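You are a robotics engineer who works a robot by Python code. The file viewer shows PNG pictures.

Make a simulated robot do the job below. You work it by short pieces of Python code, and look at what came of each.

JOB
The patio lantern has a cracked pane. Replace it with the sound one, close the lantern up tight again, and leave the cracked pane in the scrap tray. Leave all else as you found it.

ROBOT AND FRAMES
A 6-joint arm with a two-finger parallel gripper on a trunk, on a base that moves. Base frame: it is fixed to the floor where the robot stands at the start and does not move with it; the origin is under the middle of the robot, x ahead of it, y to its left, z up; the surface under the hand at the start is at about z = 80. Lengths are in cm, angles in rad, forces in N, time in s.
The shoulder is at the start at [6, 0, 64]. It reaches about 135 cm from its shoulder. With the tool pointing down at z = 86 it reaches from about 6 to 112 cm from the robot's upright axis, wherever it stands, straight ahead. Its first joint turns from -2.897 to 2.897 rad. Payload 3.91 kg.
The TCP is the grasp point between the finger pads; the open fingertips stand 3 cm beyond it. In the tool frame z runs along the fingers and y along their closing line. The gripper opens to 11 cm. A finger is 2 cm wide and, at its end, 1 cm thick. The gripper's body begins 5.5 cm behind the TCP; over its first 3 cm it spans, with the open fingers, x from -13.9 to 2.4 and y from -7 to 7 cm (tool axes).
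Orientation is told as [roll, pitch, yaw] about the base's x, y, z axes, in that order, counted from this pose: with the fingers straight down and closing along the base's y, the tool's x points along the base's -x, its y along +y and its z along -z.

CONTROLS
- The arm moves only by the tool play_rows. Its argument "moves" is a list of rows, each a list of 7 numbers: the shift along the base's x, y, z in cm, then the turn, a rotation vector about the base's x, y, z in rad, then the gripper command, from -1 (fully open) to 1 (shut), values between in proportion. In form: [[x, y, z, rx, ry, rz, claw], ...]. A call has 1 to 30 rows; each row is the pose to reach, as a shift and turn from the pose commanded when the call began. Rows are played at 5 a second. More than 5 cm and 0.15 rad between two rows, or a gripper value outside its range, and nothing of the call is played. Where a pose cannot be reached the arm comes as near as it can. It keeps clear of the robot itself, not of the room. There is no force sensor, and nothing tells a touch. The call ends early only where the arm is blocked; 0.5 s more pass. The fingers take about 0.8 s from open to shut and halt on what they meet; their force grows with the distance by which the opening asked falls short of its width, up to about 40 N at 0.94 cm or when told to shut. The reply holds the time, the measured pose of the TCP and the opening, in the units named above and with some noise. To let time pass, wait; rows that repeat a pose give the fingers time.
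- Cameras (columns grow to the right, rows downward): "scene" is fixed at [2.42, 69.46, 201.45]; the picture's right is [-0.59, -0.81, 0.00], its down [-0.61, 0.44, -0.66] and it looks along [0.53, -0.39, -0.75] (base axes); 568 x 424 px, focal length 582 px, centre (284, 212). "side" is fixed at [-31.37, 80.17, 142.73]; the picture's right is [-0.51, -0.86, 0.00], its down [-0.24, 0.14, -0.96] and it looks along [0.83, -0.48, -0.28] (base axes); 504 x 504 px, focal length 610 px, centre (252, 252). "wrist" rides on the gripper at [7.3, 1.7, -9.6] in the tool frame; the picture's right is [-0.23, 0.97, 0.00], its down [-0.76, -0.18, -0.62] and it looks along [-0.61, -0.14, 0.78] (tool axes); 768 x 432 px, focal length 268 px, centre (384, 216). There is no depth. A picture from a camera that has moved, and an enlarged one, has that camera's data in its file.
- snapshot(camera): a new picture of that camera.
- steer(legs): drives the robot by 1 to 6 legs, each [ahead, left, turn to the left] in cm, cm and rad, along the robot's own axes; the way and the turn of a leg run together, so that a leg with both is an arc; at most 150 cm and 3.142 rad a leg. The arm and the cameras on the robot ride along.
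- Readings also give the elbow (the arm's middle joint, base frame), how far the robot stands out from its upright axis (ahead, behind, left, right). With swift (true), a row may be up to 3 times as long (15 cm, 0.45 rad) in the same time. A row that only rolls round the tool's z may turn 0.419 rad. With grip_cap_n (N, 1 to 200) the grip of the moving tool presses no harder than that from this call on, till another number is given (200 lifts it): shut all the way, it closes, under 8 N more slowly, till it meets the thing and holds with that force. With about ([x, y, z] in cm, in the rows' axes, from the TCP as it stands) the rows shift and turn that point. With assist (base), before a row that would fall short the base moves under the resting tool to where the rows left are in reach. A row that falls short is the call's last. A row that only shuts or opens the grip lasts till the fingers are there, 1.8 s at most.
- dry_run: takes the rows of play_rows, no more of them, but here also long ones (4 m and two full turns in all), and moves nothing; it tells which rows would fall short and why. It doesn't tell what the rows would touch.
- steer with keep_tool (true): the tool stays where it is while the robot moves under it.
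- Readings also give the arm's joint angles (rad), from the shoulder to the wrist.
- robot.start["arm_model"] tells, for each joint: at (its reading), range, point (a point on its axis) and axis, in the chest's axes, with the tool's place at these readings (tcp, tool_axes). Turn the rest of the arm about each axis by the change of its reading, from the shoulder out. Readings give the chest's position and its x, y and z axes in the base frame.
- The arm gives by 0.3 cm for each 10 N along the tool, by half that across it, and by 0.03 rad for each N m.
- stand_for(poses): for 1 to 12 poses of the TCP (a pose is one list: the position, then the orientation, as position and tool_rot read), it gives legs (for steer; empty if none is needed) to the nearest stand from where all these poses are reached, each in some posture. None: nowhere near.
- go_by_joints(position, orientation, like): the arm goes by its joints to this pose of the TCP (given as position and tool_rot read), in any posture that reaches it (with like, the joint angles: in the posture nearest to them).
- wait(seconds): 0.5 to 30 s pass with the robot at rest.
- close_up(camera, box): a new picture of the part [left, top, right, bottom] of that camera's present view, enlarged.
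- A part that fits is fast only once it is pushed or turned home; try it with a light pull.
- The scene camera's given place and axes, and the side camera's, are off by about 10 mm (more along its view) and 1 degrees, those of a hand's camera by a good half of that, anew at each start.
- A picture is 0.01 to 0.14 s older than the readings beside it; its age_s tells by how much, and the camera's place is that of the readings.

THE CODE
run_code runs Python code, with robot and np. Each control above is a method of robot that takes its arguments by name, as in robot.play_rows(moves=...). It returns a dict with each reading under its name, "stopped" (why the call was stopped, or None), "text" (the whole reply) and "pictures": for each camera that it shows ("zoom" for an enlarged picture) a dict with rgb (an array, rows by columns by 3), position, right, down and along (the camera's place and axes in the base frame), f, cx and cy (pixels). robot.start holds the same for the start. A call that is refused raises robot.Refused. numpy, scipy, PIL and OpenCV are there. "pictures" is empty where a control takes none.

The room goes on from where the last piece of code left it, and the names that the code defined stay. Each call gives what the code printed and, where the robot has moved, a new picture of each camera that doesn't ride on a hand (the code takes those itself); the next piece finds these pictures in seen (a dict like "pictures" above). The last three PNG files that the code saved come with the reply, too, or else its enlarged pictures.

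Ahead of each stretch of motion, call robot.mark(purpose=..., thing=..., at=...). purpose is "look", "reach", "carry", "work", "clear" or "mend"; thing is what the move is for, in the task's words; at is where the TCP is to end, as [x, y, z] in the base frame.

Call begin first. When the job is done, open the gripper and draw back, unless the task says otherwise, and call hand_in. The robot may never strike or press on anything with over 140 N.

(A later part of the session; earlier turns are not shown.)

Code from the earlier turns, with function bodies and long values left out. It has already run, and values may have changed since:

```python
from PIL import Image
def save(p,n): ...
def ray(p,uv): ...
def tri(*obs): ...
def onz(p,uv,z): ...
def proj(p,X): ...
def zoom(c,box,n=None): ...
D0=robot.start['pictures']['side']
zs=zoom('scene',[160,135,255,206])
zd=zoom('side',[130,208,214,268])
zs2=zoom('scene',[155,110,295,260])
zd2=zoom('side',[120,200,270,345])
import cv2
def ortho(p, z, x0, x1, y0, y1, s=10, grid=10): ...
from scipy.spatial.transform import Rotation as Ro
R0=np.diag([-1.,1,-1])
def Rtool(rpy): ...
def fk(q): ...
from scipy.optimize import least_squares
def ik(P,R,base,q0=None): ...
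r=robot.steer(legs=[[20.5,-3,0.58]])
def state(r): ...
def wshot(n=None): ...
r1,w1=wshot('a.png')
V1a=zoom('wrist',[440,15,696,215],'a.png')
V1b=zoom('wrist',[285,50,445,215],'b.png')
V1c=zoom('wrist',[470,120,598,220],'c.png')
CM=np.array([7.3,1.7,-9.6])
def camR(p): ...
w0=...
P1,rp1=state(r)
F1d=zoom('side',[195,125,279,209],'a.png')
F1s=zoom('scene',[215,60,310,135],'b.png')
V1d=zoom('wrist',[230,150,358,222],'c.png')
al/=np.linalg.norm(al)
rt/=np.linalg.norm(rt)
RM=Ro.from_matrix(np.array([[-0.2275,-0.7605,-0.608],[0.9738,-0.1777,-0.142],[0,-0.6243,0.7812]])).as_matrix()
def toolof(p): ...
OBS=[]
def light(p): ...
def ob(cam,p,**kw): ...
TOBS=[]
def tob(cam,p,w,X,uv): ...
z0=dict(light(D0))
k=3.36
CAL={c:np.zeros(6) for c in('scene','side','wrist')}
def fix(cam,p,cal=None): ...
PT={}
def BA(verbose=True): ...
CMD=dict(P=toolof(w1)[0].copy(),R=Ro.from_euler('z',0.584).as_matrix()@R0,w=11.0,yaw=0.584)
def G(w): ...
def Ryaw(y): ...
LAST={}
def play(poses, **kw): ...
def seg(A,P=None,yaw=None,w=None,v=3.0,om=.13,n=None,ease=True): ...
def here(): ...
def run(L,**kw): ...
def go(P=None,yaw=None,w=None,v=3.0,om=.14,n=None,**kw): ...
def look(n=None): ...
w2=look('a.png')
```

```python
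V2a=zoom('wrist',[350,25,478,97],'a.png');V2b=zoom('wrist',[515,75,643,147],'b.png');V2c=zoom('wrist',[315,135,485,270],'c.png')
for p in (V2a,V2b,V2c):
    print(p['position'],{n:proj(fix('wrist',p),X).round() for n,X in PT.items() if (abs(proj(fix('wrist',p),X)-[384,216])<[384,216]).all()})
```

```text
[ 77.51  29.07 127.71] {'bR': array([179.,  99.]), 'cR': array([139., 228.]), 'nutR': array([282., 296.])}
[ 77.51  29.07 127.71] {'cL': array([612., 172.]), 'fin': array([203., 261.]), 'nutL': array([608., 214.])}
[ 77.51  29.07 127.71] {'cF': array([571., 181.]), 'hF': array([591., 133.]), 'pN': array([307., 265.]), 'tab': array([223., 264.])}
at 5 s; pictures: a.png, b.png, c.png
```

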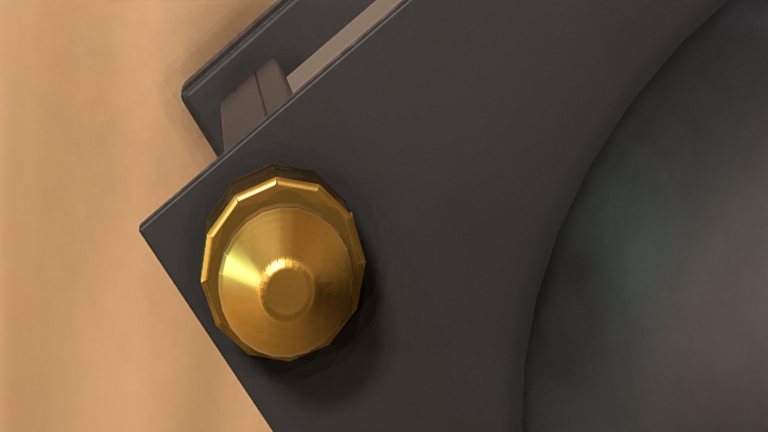

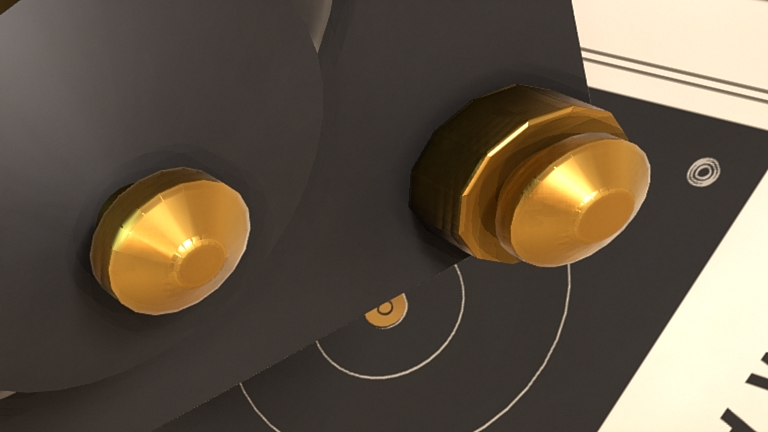

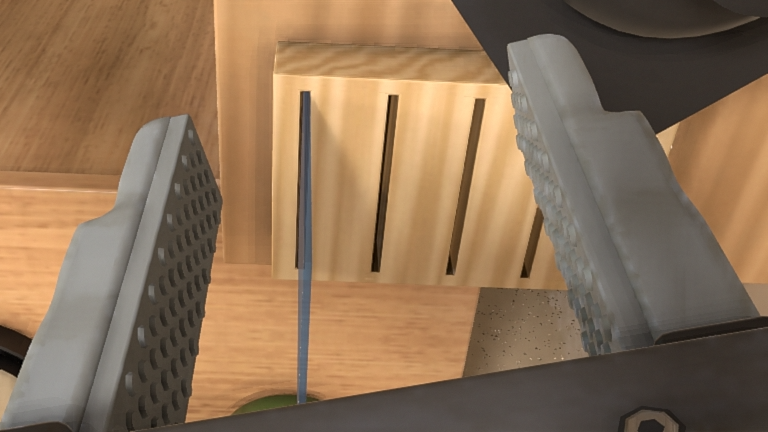

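```python
ob('wrist',V2a,nutR=(286,293),cR=(139,229),bR=(183,92))
ob('wrist',V2b,fin=(199,262),nutL=(606,214))
ob('wrist',V2c,tab=(225,263),s1N=(305,91),s1F=(299,269),s2N=(393,95),s3N=(480,99),s3F=(450,275),rkF=(273,278))
ob('wrist',V1b,s1N=(468,69),s1F=(268,143),s2N=(492,152),s3N=(514,226),s3F=(335,284),rkF=(242,121))
tob('wrist',V2c,w2,(1,-2.75,3),(188,114));tob('wrist',V2c,w2,(1,2.75,3),(507,43));tob('wrist',V2c,w2,(-1,-2.75,3),(223,202))
BA()
N=PT['nutR']
q=fix('wrist',V2a)
vs=np.array([onz(q,uv,N[2]-1.4) for uv in [(275,178),(318,183),(352,213),(365,262),(242,192),(208,232),(201,282)]])-N
print(np.hypot(vs[:,0],vs[:,1]),np.degrees(np.arctan2(vs[:,1],vs[:,0]))%30)
go([N[0],N[1],114.5],-1.6,3.6)
w3=look('a.png')
```

```text
{'scene': array([-0.449, -0.119,  0.171, -0.014, -0.006, -0.01 ]), 'side': array([ 0.43 ,  0.444,  0.468,  0.005, -0.002, -0.011]), 'wrist': array([-0.413,  0.284, -0.716, -0.002,  0.   ,  0.004])} cost 13.346915949261295
bN [82.145 38.654 90.66 ]
bR [79.014 26.204 90.864]
cF [ 91.901  23.355 106.715]
cL [ 94.513  36.692 106.764]
cN [ 81.386  39.365 106.622]
cR [ 78.718  26.02  106.624]
fin [ 86.645  31.306 114.224]
hF [ 91.028  24.777 106.737]
hN [ 82.335  37.902 106.686]
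nutL [ 93.181  35.668 108.993]
nutR [ 80.107  26.924 109.004]
pF [ 94.996   7.153 105.69 ]
pN [ 88.676  14.933 105.705]
rkF [94.287  5.37  93.319]
s1F [94.88   6.77  93.329]
s1N [88.346 14.817 93.388]
s2N [91.417 17.34  93.37 ]
s3F [101.087  11.875  93.368]
s3N [94.457 19.897 93.49 ]
tab [93.153  2.034 89.921]
  res side nutL [0.082 0.006]
  res scene pN [-0.093 -0.045]
  res scene bR [-0.064  0.066]
  res scene bN [ 0.099 -0.022]
  res side tab [-0.153  0.011]
  res side (np.float64(-1.0), np.float64(-5.5), np.float64(3.0)) [0.104 0.055]
  res side (np.float64(0.0), np.float64(6.5), np.float64(3.0)) [-0.015 -0.103]
[0.907 0.95  0.987 0.992 0.885 0.901 0.912] [16.821 16.577 17.031 16.289 12.063 17.932 21.033]
t 8.0 pos [79.99, 26.97, 114.79] rot [-0.002, 0.0, -1.598] w 3.59 q [0.225, 0.002, 0.0, 1.431, 0.002, 1.709, 1.958] | cmd [ 80.107  26.924 114.5  ]
cam-derived tool [ 80.017  26.924 114.516] [-0.001  0.002 -1.6  ]
at 8 s; pictures: scene, side, a.png
```

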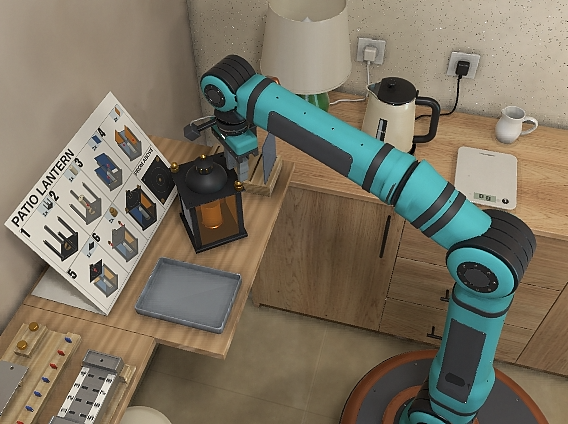

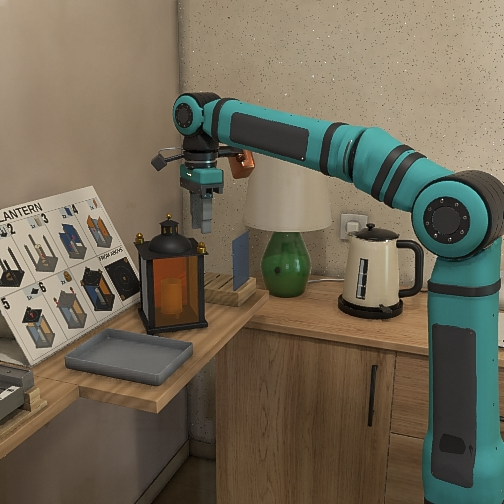

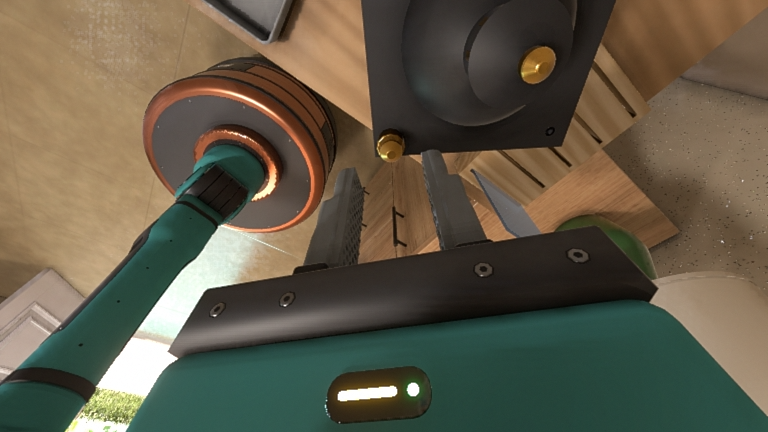

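```python
def pred(p,cam='wrist'):
    h,w=p['rgb'].shape[:2];q=fix(cam,p)
    print({n:proj(q,X).round() for n,X in PT.items() if (abs(proj(q,X)-[w/2,h/2])<[w/2,h/2]).all()})
V3a=zoom('wrist',[326,120,454,192],'a.png');V3b=zoom('wrist',[455,115,583,187],'b.png');V3c=zoom('wrist',[475,30,603,102],'c.png')
for p in (V3a,V3b,V3c): pred(p)
```

```text
{'cR': array([298., 217.]), 'nutR': array([394., 211.])}
{'cF': array([643., 185.]), 'hF': array([580.,  92.]), 's1N': array([ 99., 325.]), 's2N': array([242., 185.]), 's3F': array([701., 305.]), 's3N': array([404.,  30.])}
{'fin': array([423., 215.])}
at 8 s; pictures: a.png, b.png, c.png
```

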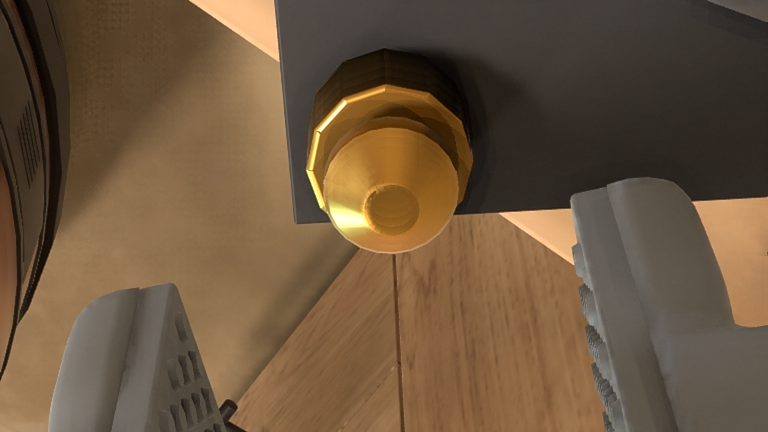

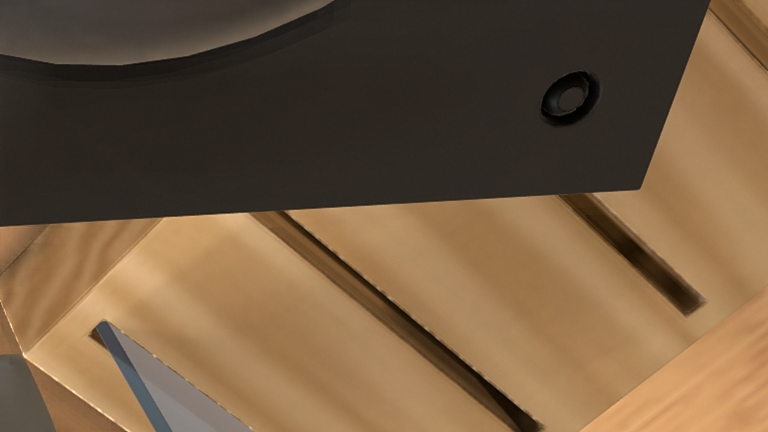

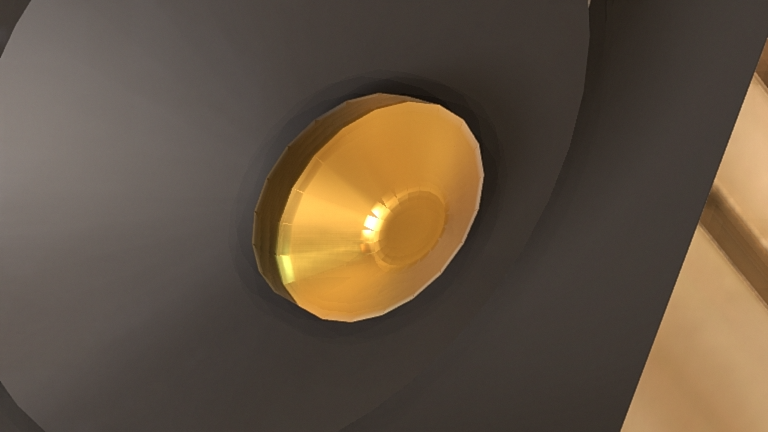

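```python
ob('wrist',V3a,nutR=(393,210),cR=(296,222))
ob('wrist',V3b,cF=(640,189),hF=(571,98),s1N=(98,327),s3F=(696,309))
ob('wrist',V3c,fin=(412,228))
tob('wrist',V3a,w3,(1,-1.8,3),(174,282));tob('wrist',V3a,w3,(1,1.8,3),(570,195))
BA()
N=PT['nutR']
q=fix('wrist',V3a)
for dz in (1.2,1.3,1.4):
    vs=np.array([onz(q,uv,N[2]-dz) for uv in [(388,85),(432,93),(463,122),(473,165),(345,98),(315,131),(306,171)]])-N
    print(np.hypot(vs[:,0],vs[:,1]),np.degrees(np.arctan2(vs[:,1],vs[:,0]))%30)
print(ik([N[0],N[1],109.9],Ryaw(-2.55),(20.35,3.04,.58),[.2,0,0,1.4,0,1.7,2.5]))
```

```text
{'scene': array([-0.393, -0.12 ,  0.265, -0.014, -0.006, -0.011]), 'side': array([ 0.514,  0.42 ,  0.508,  0.005, -0.002, -0.01 ]), 'wrist': array([-0.433,  0.273, -0.733, -0.002,  0.001,  0.003])} cost 17.624464924409942
bN [82.11  38.64  90.701]
bR [78.999 26.195 90.89 ]
cF [ 91.87   23.349 106.738]
cL [ 94.451  36.686 106.804]
cN [ 81.344  39.345 106.652]
cR [ 78.694  26.004 106.651]
fin [ 86.557  31.301 114.294]
hF [ 90.942  24.773 106.776]
hN [ 82.295  37.884 106.715]
nutL [ 93.114  35.675 109.042]
nutR [ 80.091  26.926 109.009]
pF [ 94.99    7.155 105.705]
pN [ 88.663  14.924 105.722]
rkF [94.31   5.376 93.312]
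s1F [94.902  6.778 93.322]
s1N [88.334 14.817 93.441]
s2N [91.421 17.349 93.362]
s3F [101.     11.903  93.471]
s3N [94.459 19.913 93.484]
tab [93.172  2.036 89.929]
  res scene pN [-0.092 -0.052]
  res scene bR [-0.072  0.068]
  res scene bN [ 0.09  -0.021]
  res side pF [-0.084 -0.013]
  res side tab [-0.166  0.016]
  res wrist tab [-0.095  0.005]
  res scene (np.float64(0.0), np.float64(6.5), np.float64(3.0)) [-0.014 -0.08 ]
  res side (np.float64(-1.0), np.float64(-5.5), np.float64(3.0)) [0.11  0.048]
  res side (np.float64(0.0), np.float64(6.5), np.float64(3.0)) [-0.017 -0.105]
[0.925 0.945 0.943 0.935 0.93  0.934 0.956] [17.56  17.042 17.183 14.702 18.351 19.862 19.679]
[0.886 0.912 0.928 0.944 0.897 0.918 0.963] [17.495 15.545 14.726 11.965 19.774 22.33  22.368]
[0.846 0.88  0.915 0.956 0.864 0.905 0.973] [17.423 13.939 12.192  9.29  21.307 24.878 25.011]
(array([ 0.22 , -0.001,  0.   ,  1.529,  0.   ,  1.617,  2.91 ]), np.float64(4.1069045362391165e-10), array([ 29.123,   7.767, 123.267]))
at 8 s; pictures: none, as the robot has not moved
```

```python
NR=PT['nutR'].copy();ZG=109.95
L=seg(here(),[NR[0],NR[1],112.3],-2.566,2.9,om=.2);L+=seg(L[-1],[NR[0],NR[1],ZG],v=1.2)
run(L)
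w4=look();V4a=zoom('wrist',[326,130,454,202],'a.png');pred(V4a)
zoom('side',[160,200,244,284],'b.png')
```

```text
Traceback (most recent call last):
  File "code18", line 3, in <module>
    run(L)
    ~~~^^^
  File "code13", line 33, in run
    out=play([(P,Ryaw(y),w) for P,y,w in L],**kw);CMD['yaw']=L[-1][1];return out
  File "code13", line 16, in play
    out=robot.play_rows(moves=rows,**kw)
Refused: row 3 steps farther than a row can; nothing moved
at 8 s; pictures: scene, side
```

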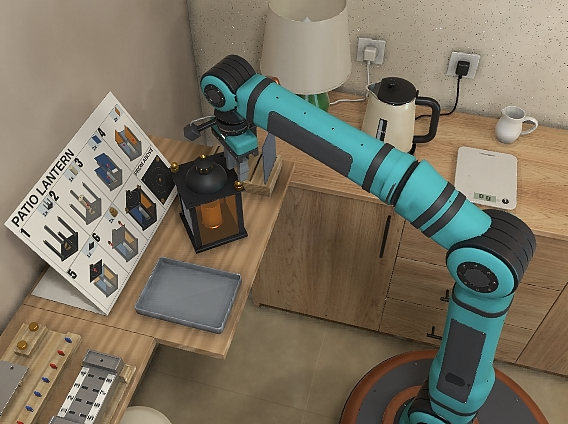

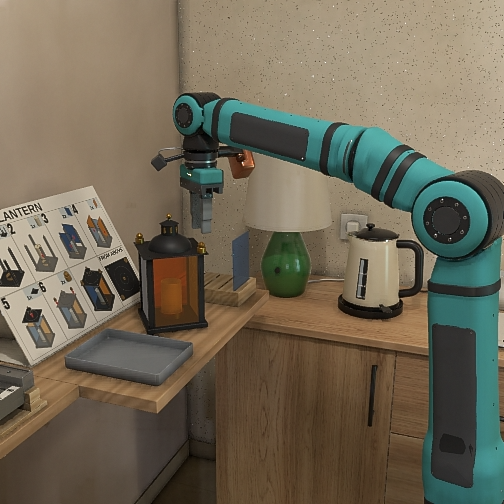

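```python
L=seg(here(),[NR[0],NR[1],112.3],-2.566,2.9,om=.14);L+=seg(L[-1],[NR[0],NR[1],ZG],v=1.2)
run(L)
w4=look();V4a=zoom('wrist',[326,130,454,202],'a.png');pred(V4a)
zoom('side',[160,200,244,284],'b.png')
```

```text
t 10.8 pos [80.02, 27.04, 110.13] rot [-0.002, 0.0, -2.564] w 2.93 q [0.225, -0.014, 0.0, 1.531, 0.002, 1.621, 2.923] | cmd [ 80.091  26.926 109.95 ]
cam-derived tool [ 79.887  26.863 110.14 ] [-0.002  0.    -2.565]
{'cR': array([427., 368.]), 'nutR': array([398., 361.])}
at 11 s; pictures: scene, side, a.png, b.png
```

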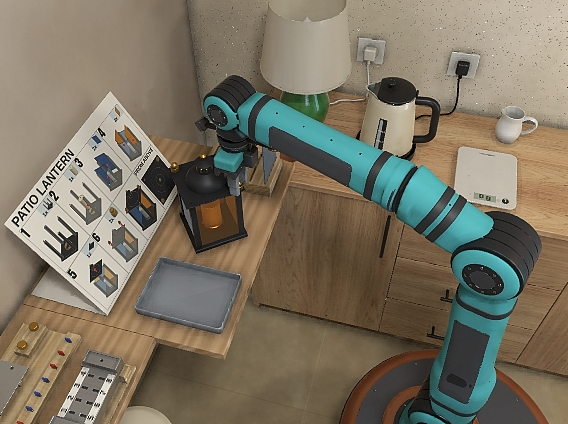

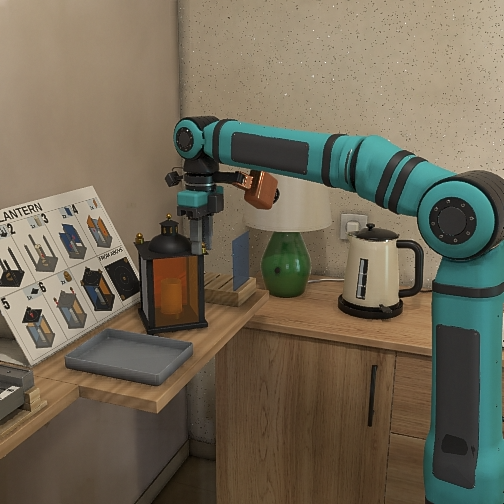

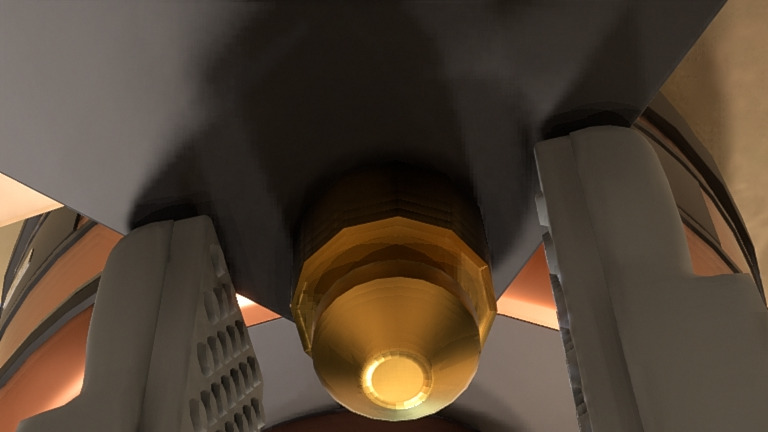

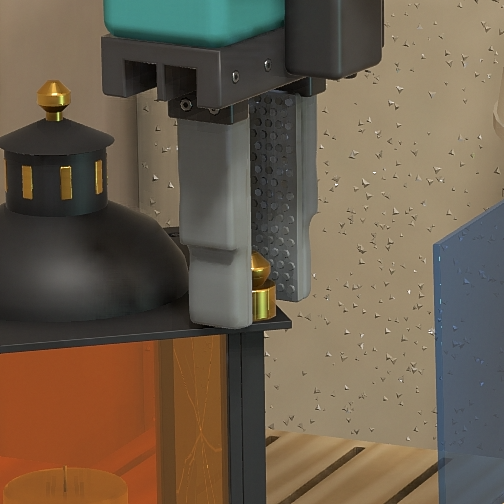

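```python
def toolcam(p):
    # the wrist picture's camera, in the tool frame, calibrated
    q=dict(p);q['position']=CM.copy();q['right'],q['down'],q['along']=RM.T;return fix('wrist',q)
def truecam(p,P=None,R=None):
    P=CMD['P'] if P is None else P;R=CMD['R'] if R is None else R
    q=dict(p);q['position']=P+R@CM;q['right'],q['down'],q['along']=(R@RM).T;return q
tc=toolcam(V4a)
print(tc['position'])
for z in (.85,.95,1.1): print(onz(tc,(397,380),z))
print(proj(tc,(1,-1.46,3)),proj(tc,(1,1.46,3)))
# ring of flats gives the depth by its size
ring=[(290,305),(304,262),(344,228),(398,216),(452,230),(487,266),(497,311)]
def fitring(tc,pts,step=30,r=None):
    def f(x):
        return np.concatenate([proj(tc,[x[0]+(r or x[4])*np.cos(x[3]+np.radians(step)*i),x[1]+(r or x[4])*np.sin(x[3]+np.radians(step)*i),x[2]])-uv for i,uv in enumerate(pts)]+[[(x[4]-.93)*30]])
    s=least_squares(f,[0,0,2,-1.5,.93]);return s.x,s.cost
print(fitring(tc,ring))
print(fitring(toolcam(V3a),[(306,171),(315,131),(345,98),(388,85),(432,93),(463,122),(473,165)]))
for z in (5.5,): print(onz(toolcam(V3a),(393,210),z))
for i in range(4):
    p=robot.snapshot(camera='wrist')['pictures']['wrist'];print(toolof(p)[0])
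```

```text
[  7.636   1.333 -10.343]
[0.207 0.043 0.85 ]
[0.141 0.032 0.95 ]
[0.041 0.015 1.1  ]
[213.644 211.569] [526.05  144.208]
(array([ 0.155,  0.033,  2.071, -1.31 ,  0.93 ]), np.float64(2.0398575165565322))
(array([ 0.147,  0.103,  6.296, -1.385,  0.93 ]), np.float64(5.814535313027585))
[0.019 0.088 5.5  ]
[ 79.887  26.863 110.14 ]
[ 79.887  26.863 110.14 ]
[ 79.887  26.863 110.14 ]
[ 79.887  26.863 110.14 ]
at 11 s; pictures: none, as the robot has not moved
```

```python
ref_side=zoom('side',[125,225,225,340]);ref_scene=zoom('scene',[160,170,260,260])
robot.mark(purpose='work',thing='near lantern nut',at=[80.15,27.0,109.95])
C=np.array([80.17,26.99,109.95])
L=[(C,-2.566,0.0)];L+=seg(L[-1],yaw=-2.566+.26,n=3)
run(L,grip_cap_n=28)
V=zoom('wrist',[326,140,454,212],'a.png');a=zoom('side',[125,225,225,340]);
Image.fromarray(np.hstack([ref_side['rgb'],a['rgb']])).save('b.png')
```

```text
t 12.6 pos [80.19, 27.14, 110.11] rot [0.0, -0.001, -2.305] w 1.74 q [0.223, -0.01, 0.0, 1.529, -0.002, 1.623, 2.667] | cmd [ 80.17  26.99 109.95]
at 13 s; pictures: scene, side, a.png, b.png
```

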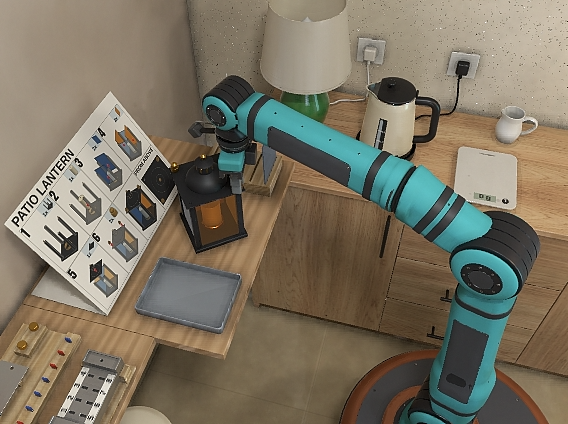

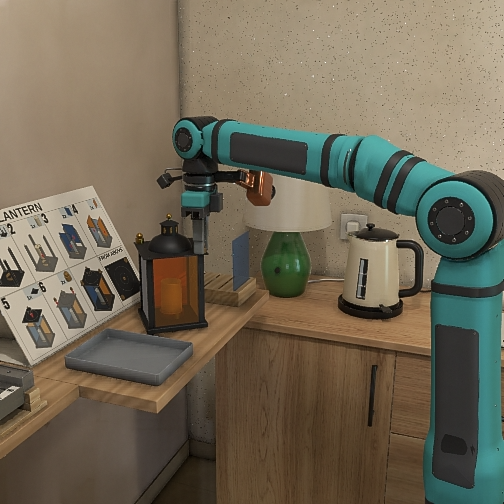

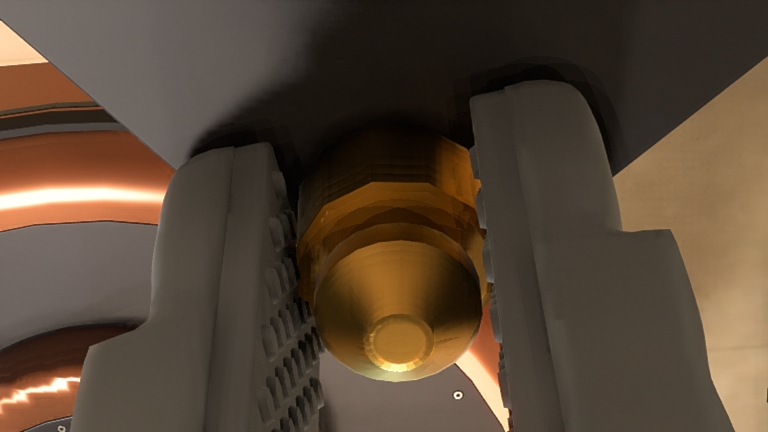

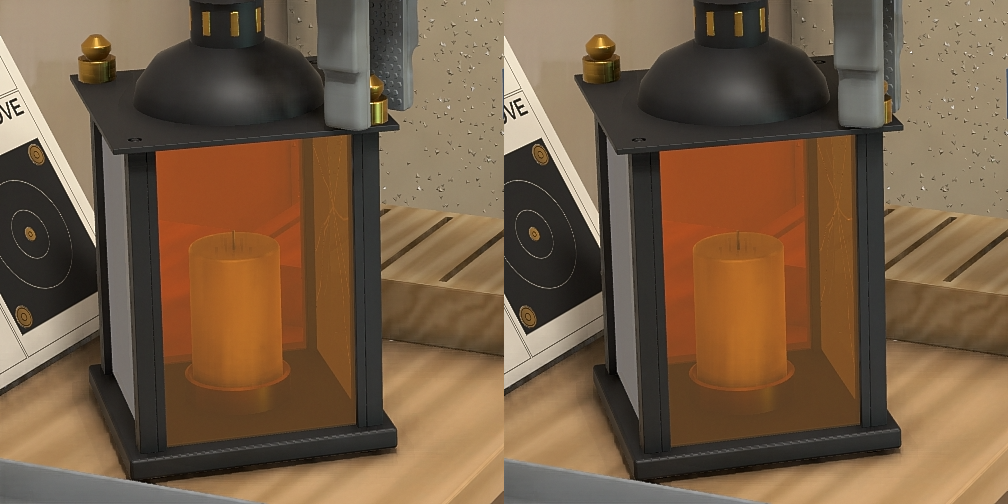

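```python
go(yaw=CMD['yaw']+.40,n=4)
V=zoom('wrist',[326,140,454,212],'a.png');a=zoom('side',[125,225,225,340]);
Image.fromarray(np.hstack([ref_side['rgb'],a['rgb']])).save('b.png')
```

```text
t 13.7 pos [80.14, 27.11, 110.13] rot [-0.003, -0.003, -1.912] w 1.68 q [0.223, -0.01, 0.0, 1.529, 0.0, 1.625, 2.272] | cmd [ 80.17  26.99 109.95]
at 14 s; pictures: scene, side, a.png, b.png
```

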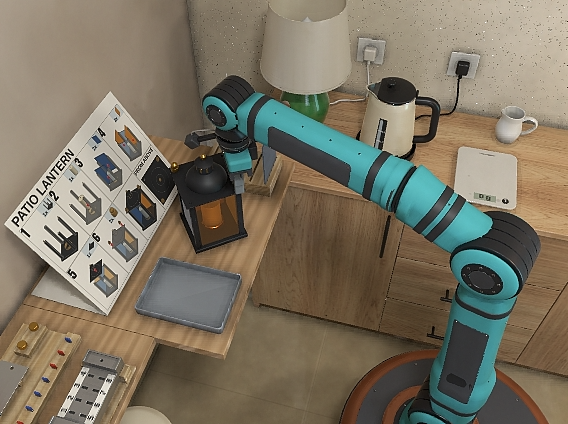

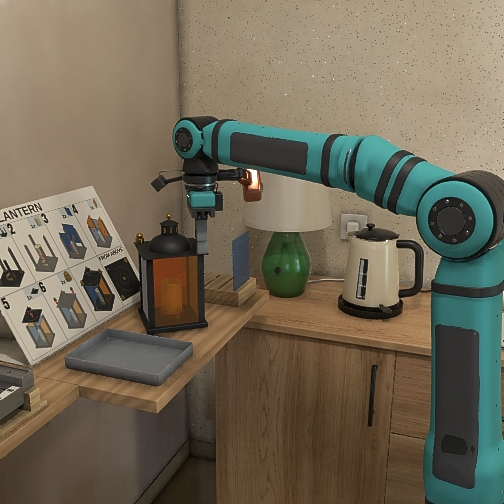

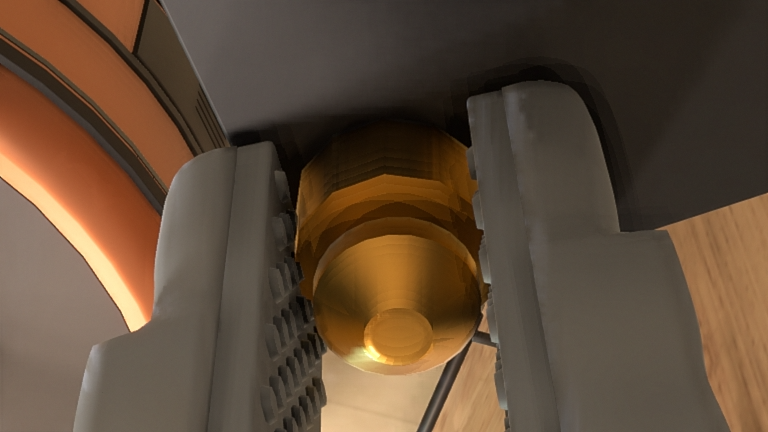

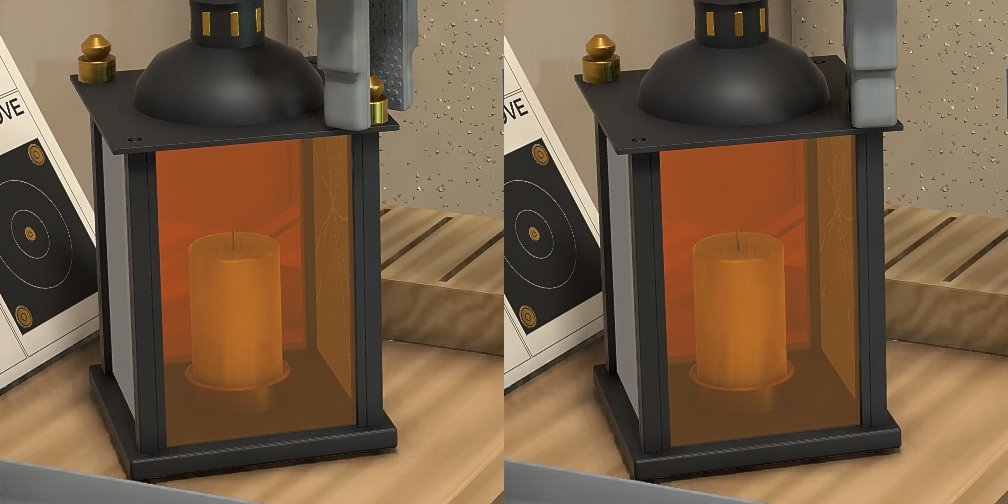

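```python
go(yaw=CMD['yaw']+2.4,om=.3)
V=zoom('wrist',[326,140,454,212],'a.png');a=zoom('side',[125,225,225,340]);
Image.fromarray(np.hstack([ref_side['rgb'],a['rgb']])).save('b.png');print(toolof(V)[0])
```

```text
t 16.3 pos [80.12, 27.02, 110.16] rot [-0.002, 0.009, 0.5] w 1.68 q [0.223, -0.01, 0.0, 1.527, -0.003, 1.63, -0.14] | cmd [ 80.17  26.99 109.95]
[ 80.065  27.006 110.228]
at 16 s; pictures: scene, side, a.png, b.png
```

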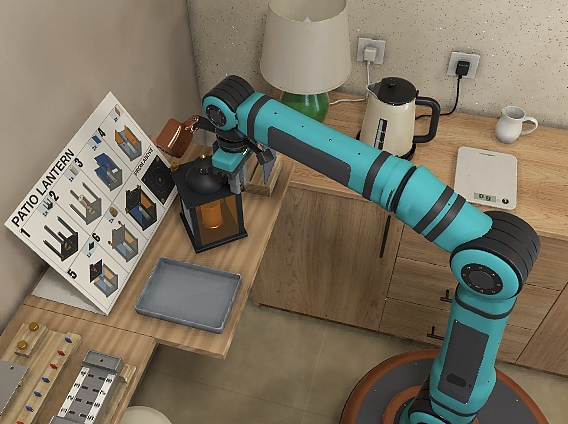

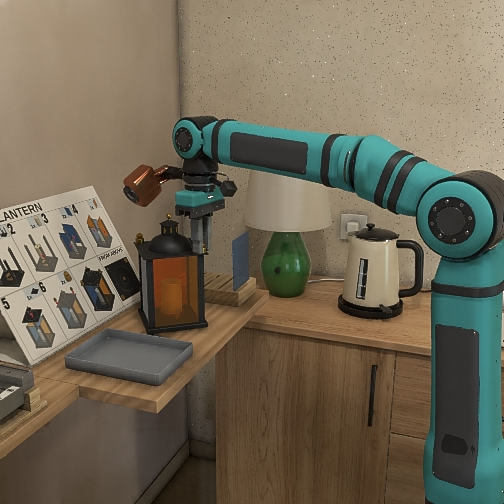

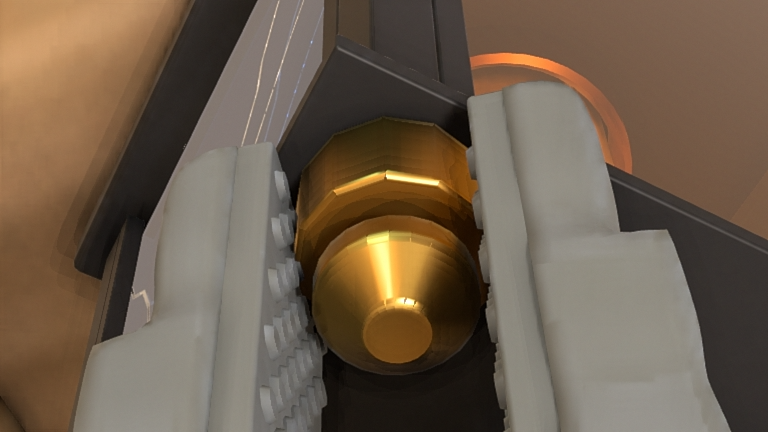

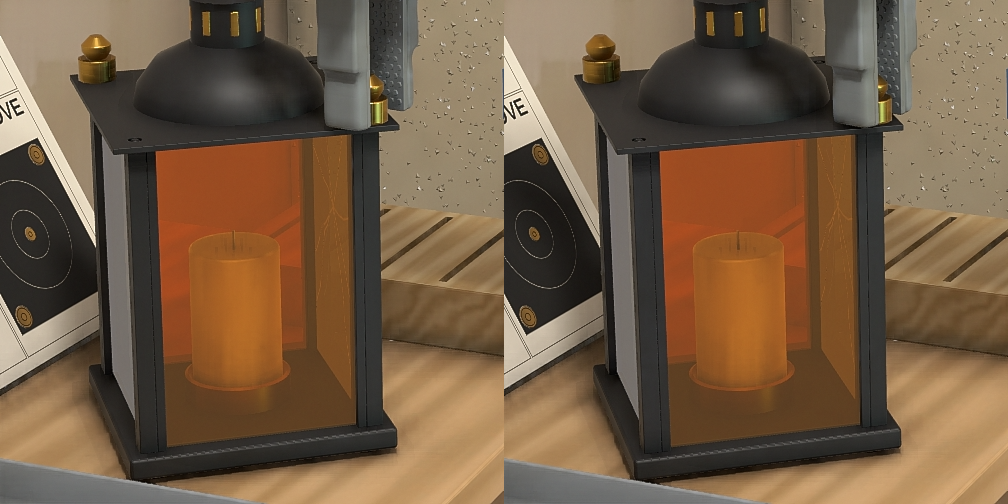

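```python
def big(im,box,k=8): 
    return np.array(Image.fromarray(im).crop(box).resize(((box[2]-box[0])*k,(box[3]-box[1])*k),Image.BICUBIC))
Image.fromarray(np.hstack([big(ref_side['rgb'],(345,60,405,145)),big(a['rgb'],(345,60,405,145))])).save('a.png')
def shift(A,B,box):
    g=lambda im: cv2.cvtColor(im,cv2.COLOR_RGB2GRAY).astype('f4')
    t=g(A)[box[1]:box[3],box[0]:box[2]];m=8;s=g(B)[box[1]-m:box[3]+m,box[0]-m:box[2]+m]
    c=cv2.matchTemplate(s,t,cv2.TM_CCOEFF_NORMED);y,x=np.unravel_index(c.argmax(),c.shape)
    if 0<y<2*m and 0<x<2*m:
        dx=(c[y,x-1]-c[y,x+1])/2/(c[y,x-1]-2*c[y,x]+c[y,x+1]);dy=(c[y-1,x]-c[y+1,x])/2/(c[y-1,x]-2*c[y,x]+c[y+1,x])
    else: dx=dy=0
    return np.array([x-m+dx,y-m+dy,c.max()])
for n,b in [('nut',(374,78,384,118)),('nutL',(70,28,120,90)),('baseR',(365,420,405,455)),('baseL',(85,360,110,400)),('baseN',(120,440,160,480))]: print(n,shift(ref_side['rgb'],a['rgb'],b))
print(ref_side['f']/124)
```

```text
nut [ 0.439 -0.537  0.875]
nutL [ 0.271 -0.027  0.956]
baseR [0.007 0.082 0.993]
baseL [ 0.118 -0.14   0.985]
baseN [-0.108 -0.026  0.986]
21.543548387096774
at 16 s; pictures: a.png
```

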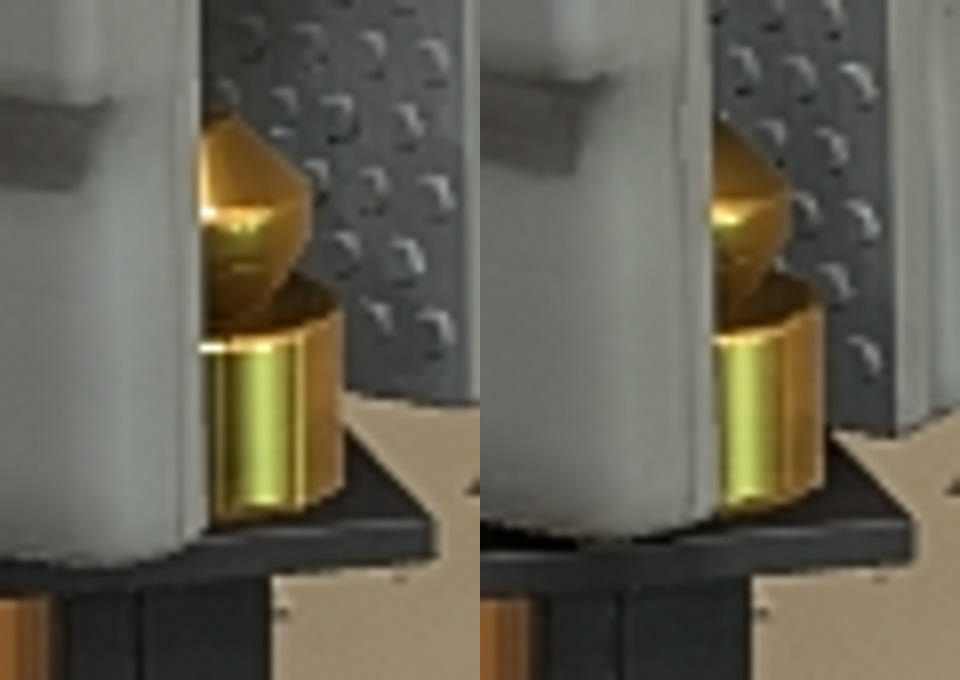

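```python
try: go(C+[0,0,.18],yaw=3.25,om=.38)
except robot.Refused as e: print(e)
def chk(box=(345,60,405,145),side=[125,225,225,340],ref=None):
    global a
    ref=ref or ref_side
    zoom('wrist',[326,140,454,212],'a.png');a=zoom('side',side)
    Image.fromarray(np.hstack([big(ref['rgb'],box,6),big(a['rgb'],box,6)])).save('b.png')
    for n,b in [('baseR',(365,420,405,455)),('baseL',(85,360,110,400)),('baseN',(120,440,160,480))]: print(n,shift(ref_side['rgb'],a['rgb'],b))
chk()
```

```text
t 18.8 pos [80.09, 26.95, 110.15] rot [0.002, -0.002, -3.028] w 1.68 q [0.223, -0.01, 0.0, 1.527, 0.0, 1.625, -2.897] | cmd [ 80.17  26.99 110.13]
baseR [-0.014  0.09   0.993]
baseL [ 0.117 -0.145  0.986]
baseN [-0.113 -0.03   0.986]
at 19 s; pictures: scene, side, a.png, b.png
```

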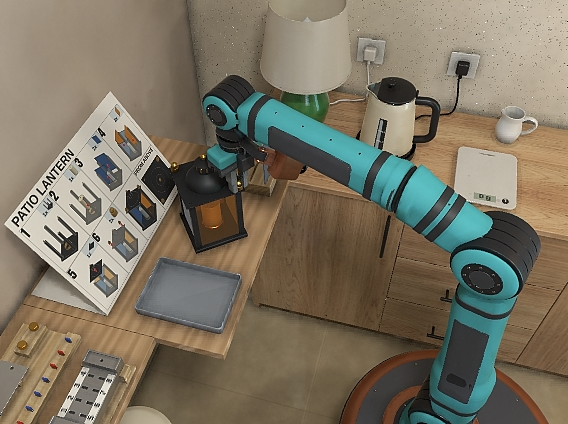

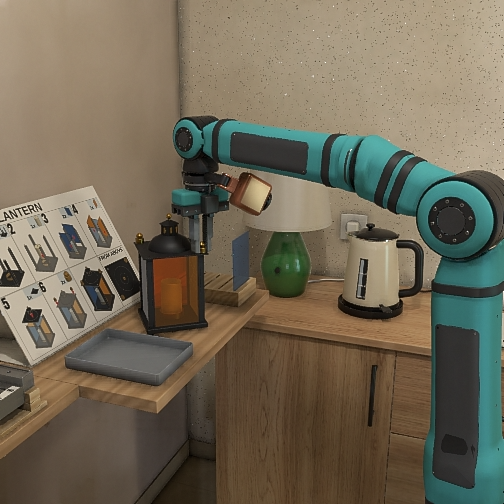

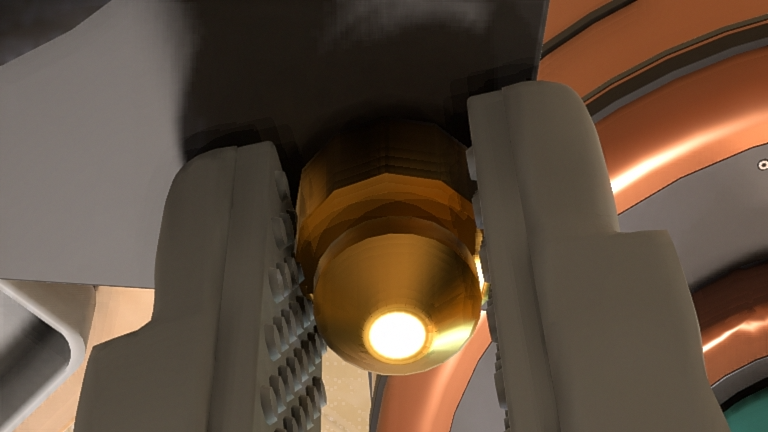

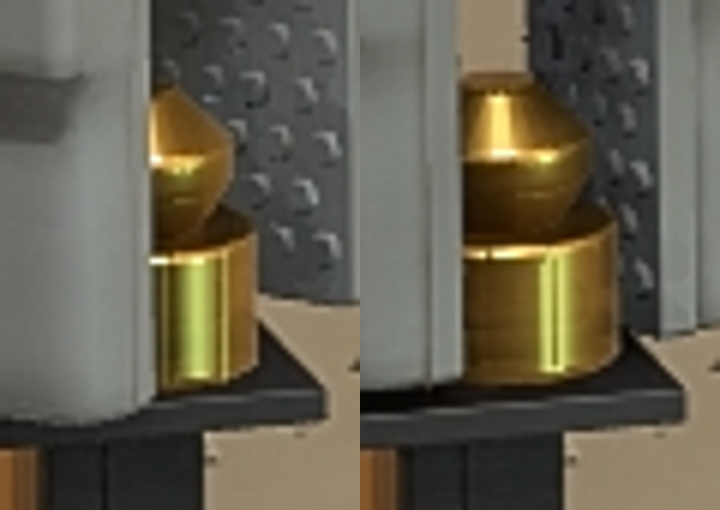

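```python
Y0,Y1=-2.51,3.25
def stroke(C,z0,z1,y0,y1,wopen=2.9,cap=28):
    P0=np.array([C[0],C[1],z0]);P1=np.array([C[0],C[1],z1])
    L=[(CMD['P'].copy(),CMD['yaw'],wopen)];L+=seg(L[-1],P0,y0,om=.40)
    run(L,grip_cap_n=cap)
    L=[(P0,y0,0.)];L+=seg(L[-1],P1,y1,om=.40)
    return run(L)
stroke(C,110.02,110.28,Y0,Y1)
chk()
```

```text
t 23.5 pos [80.06, 26.98, 110.13] rot [-0.004, 0.002, -2.515] w 2.87 q [0.225, -0.012, 0.0, 1.529, 0.003, 1.621, 2.875] | cmd [ 80.17  26.99 110.02]
t 28.4 pos [80.15, 27.02, 110.38] rot [0.004, -0.006, -3.033] w 1.67 q [0.223, -0.01, 0.0, 1.524, -0.002, 1.63, -2.887] | cmd [ 80.17  26.99 110.28]
baseR [-0.071  0.469  0.978]
baseL [0.891 0.08  0.986]
baseN [-0.291 -0.017  0.966]
at 28 s; pictures: scene, side, a.png, b.png
```

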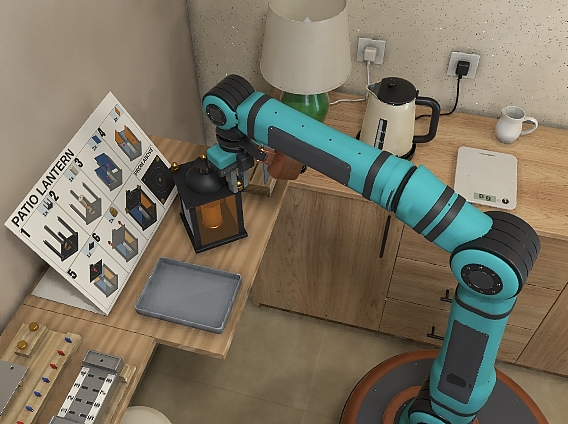

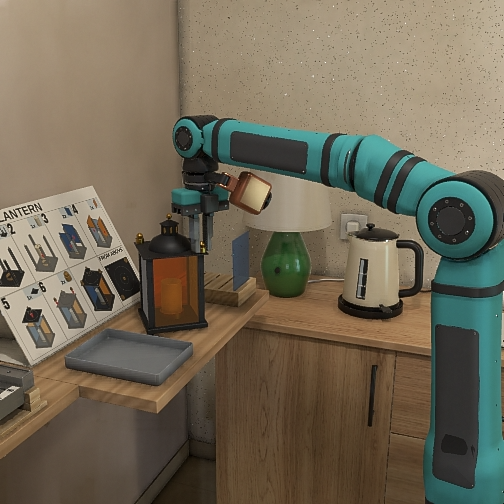

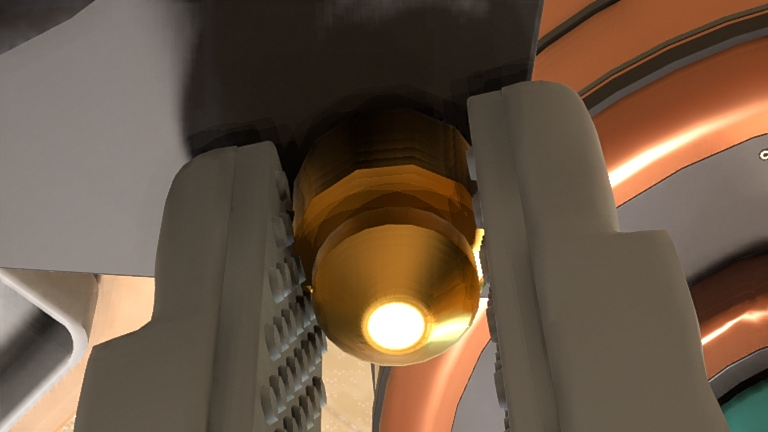

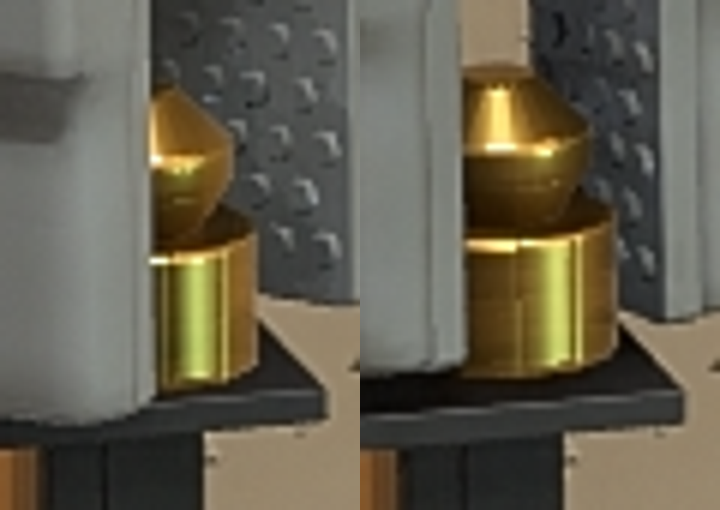

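```python
stroke(C,110.09,110.29,Y0,Y1)
chk()
```

```text
t 33.1 pos [80.06, 26.96, 110.31] rot [0.003, 0.002, -2.515] w 2.88 q [0.223, -0.012, 0.0, 1.529, -0.002, 1.621, 2.875] | cmd [ 80.17  26.99 110.09]
t 38.2 pos [80.0, 26.98, 110.37] rot [0.0, -0.01, -3.029] w 1.69 q [0.225, -0.009, 0.0, 1.522, 0.003, 1.635, -2.896] | cmd [ 80.17  26.99 110.29]
baseR [-0.056  0.684  0.983]
baseL [ 1.03  -0.062  0.99 ]
baseN [-0.403 -0.     0.958]
at 38 s; pictures: scene, side, a.png, b.png
```

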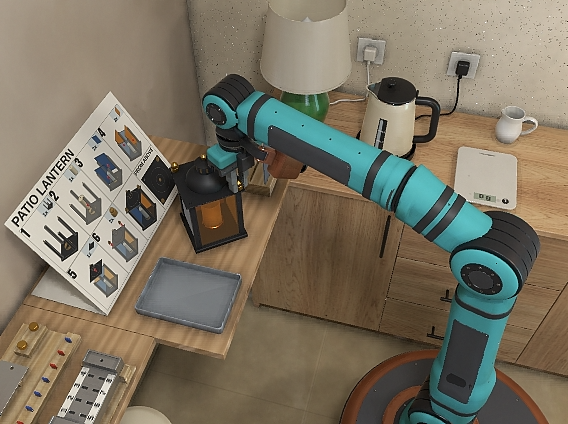

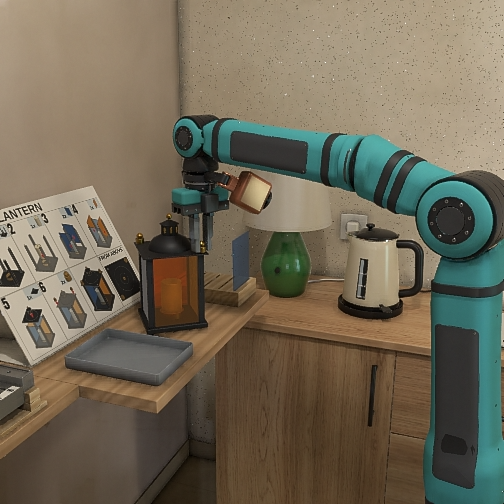

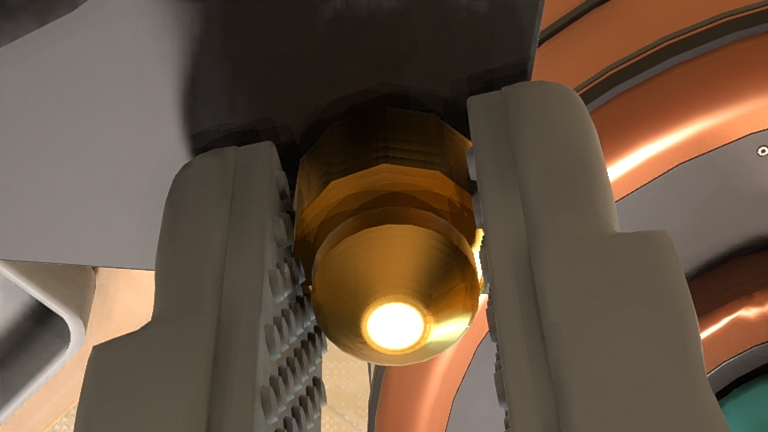

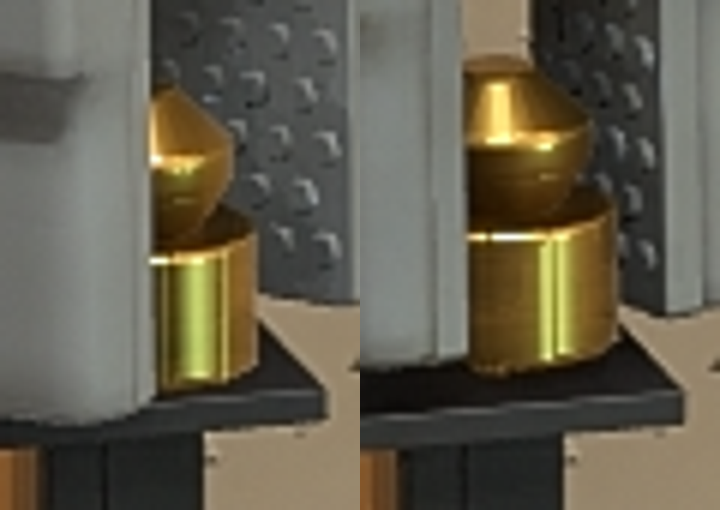

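```python
stroke(C,110.16,110.38,Y0,Y1)
chk()
```

```text
t 43.0 pos [80.07, 26.95, 110.29] rot [0.002, 0.003, -2.511] w 2.89 q [0.222, -0.012, 0.0, 1.525, -0.002, 1.621, 2.873] | cmd [ 80.17  26.99 110.16]
t 47.9 pos [79.94, 27.09, 110.42] rot [0.0, -0.003, -3.029] w 1.7 q [0.223, -0.01, 0.0, 1.522, 0.0, 1.63, -2.894] | cmd [ 80.17  26.99 110.38]
baseR [-0.086  0.758  0.986]
baseL [ 1.086 -0.121  0.985]
baseN [-0.442 -0.001  0.954]
at 48 s; pictures: scene, side, a.png, b.png
```

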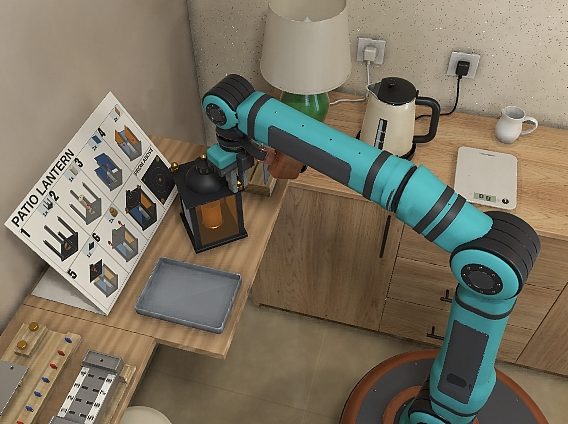

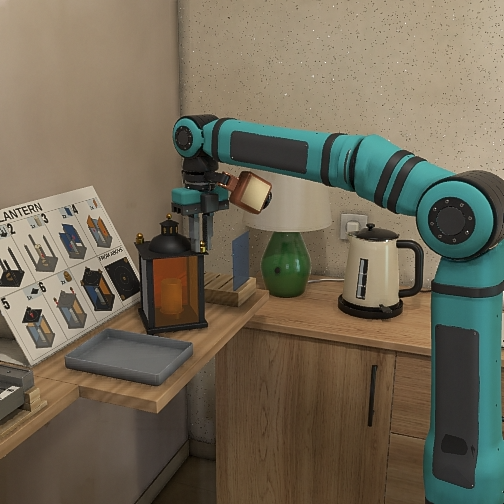

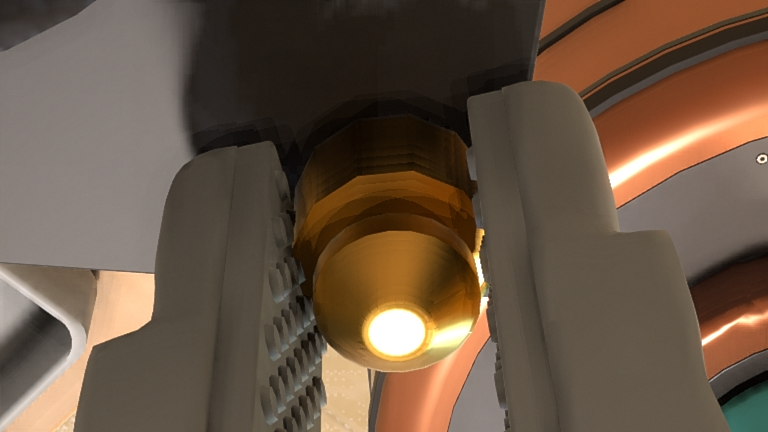

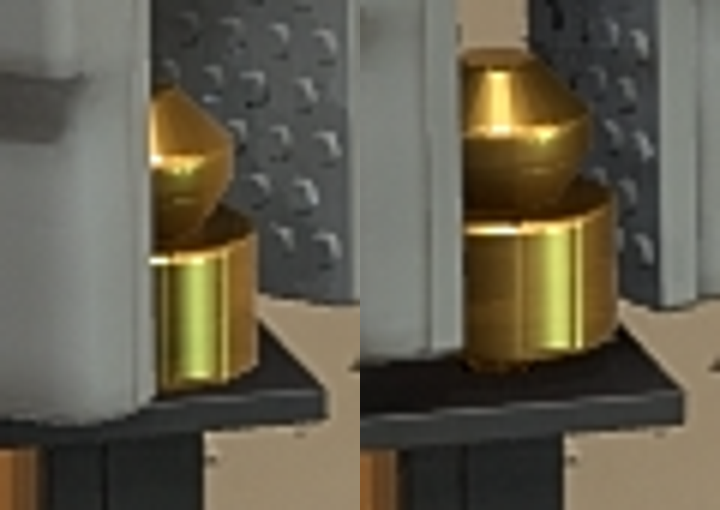

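```python
go([C[0],C[1],110.62],n=2)
chk()
```

```text
t 48.4 pos [79.96, 27.08, 110.43] rot [0.0, -0.003, -3.029] w 1.7 q [0.223, -0.01, 0.0, 1.522, -0.002, 1.632, -2.894] | cmd [ 80.17  26.99 110.62]
baseR [0.026 0.401 0.981]
baseL [ 1.078 -0.14   0.984]
baseN [-0.383 -0.071  0.951]
at 48 s; pictures: scene, side, a.png, b.png
```

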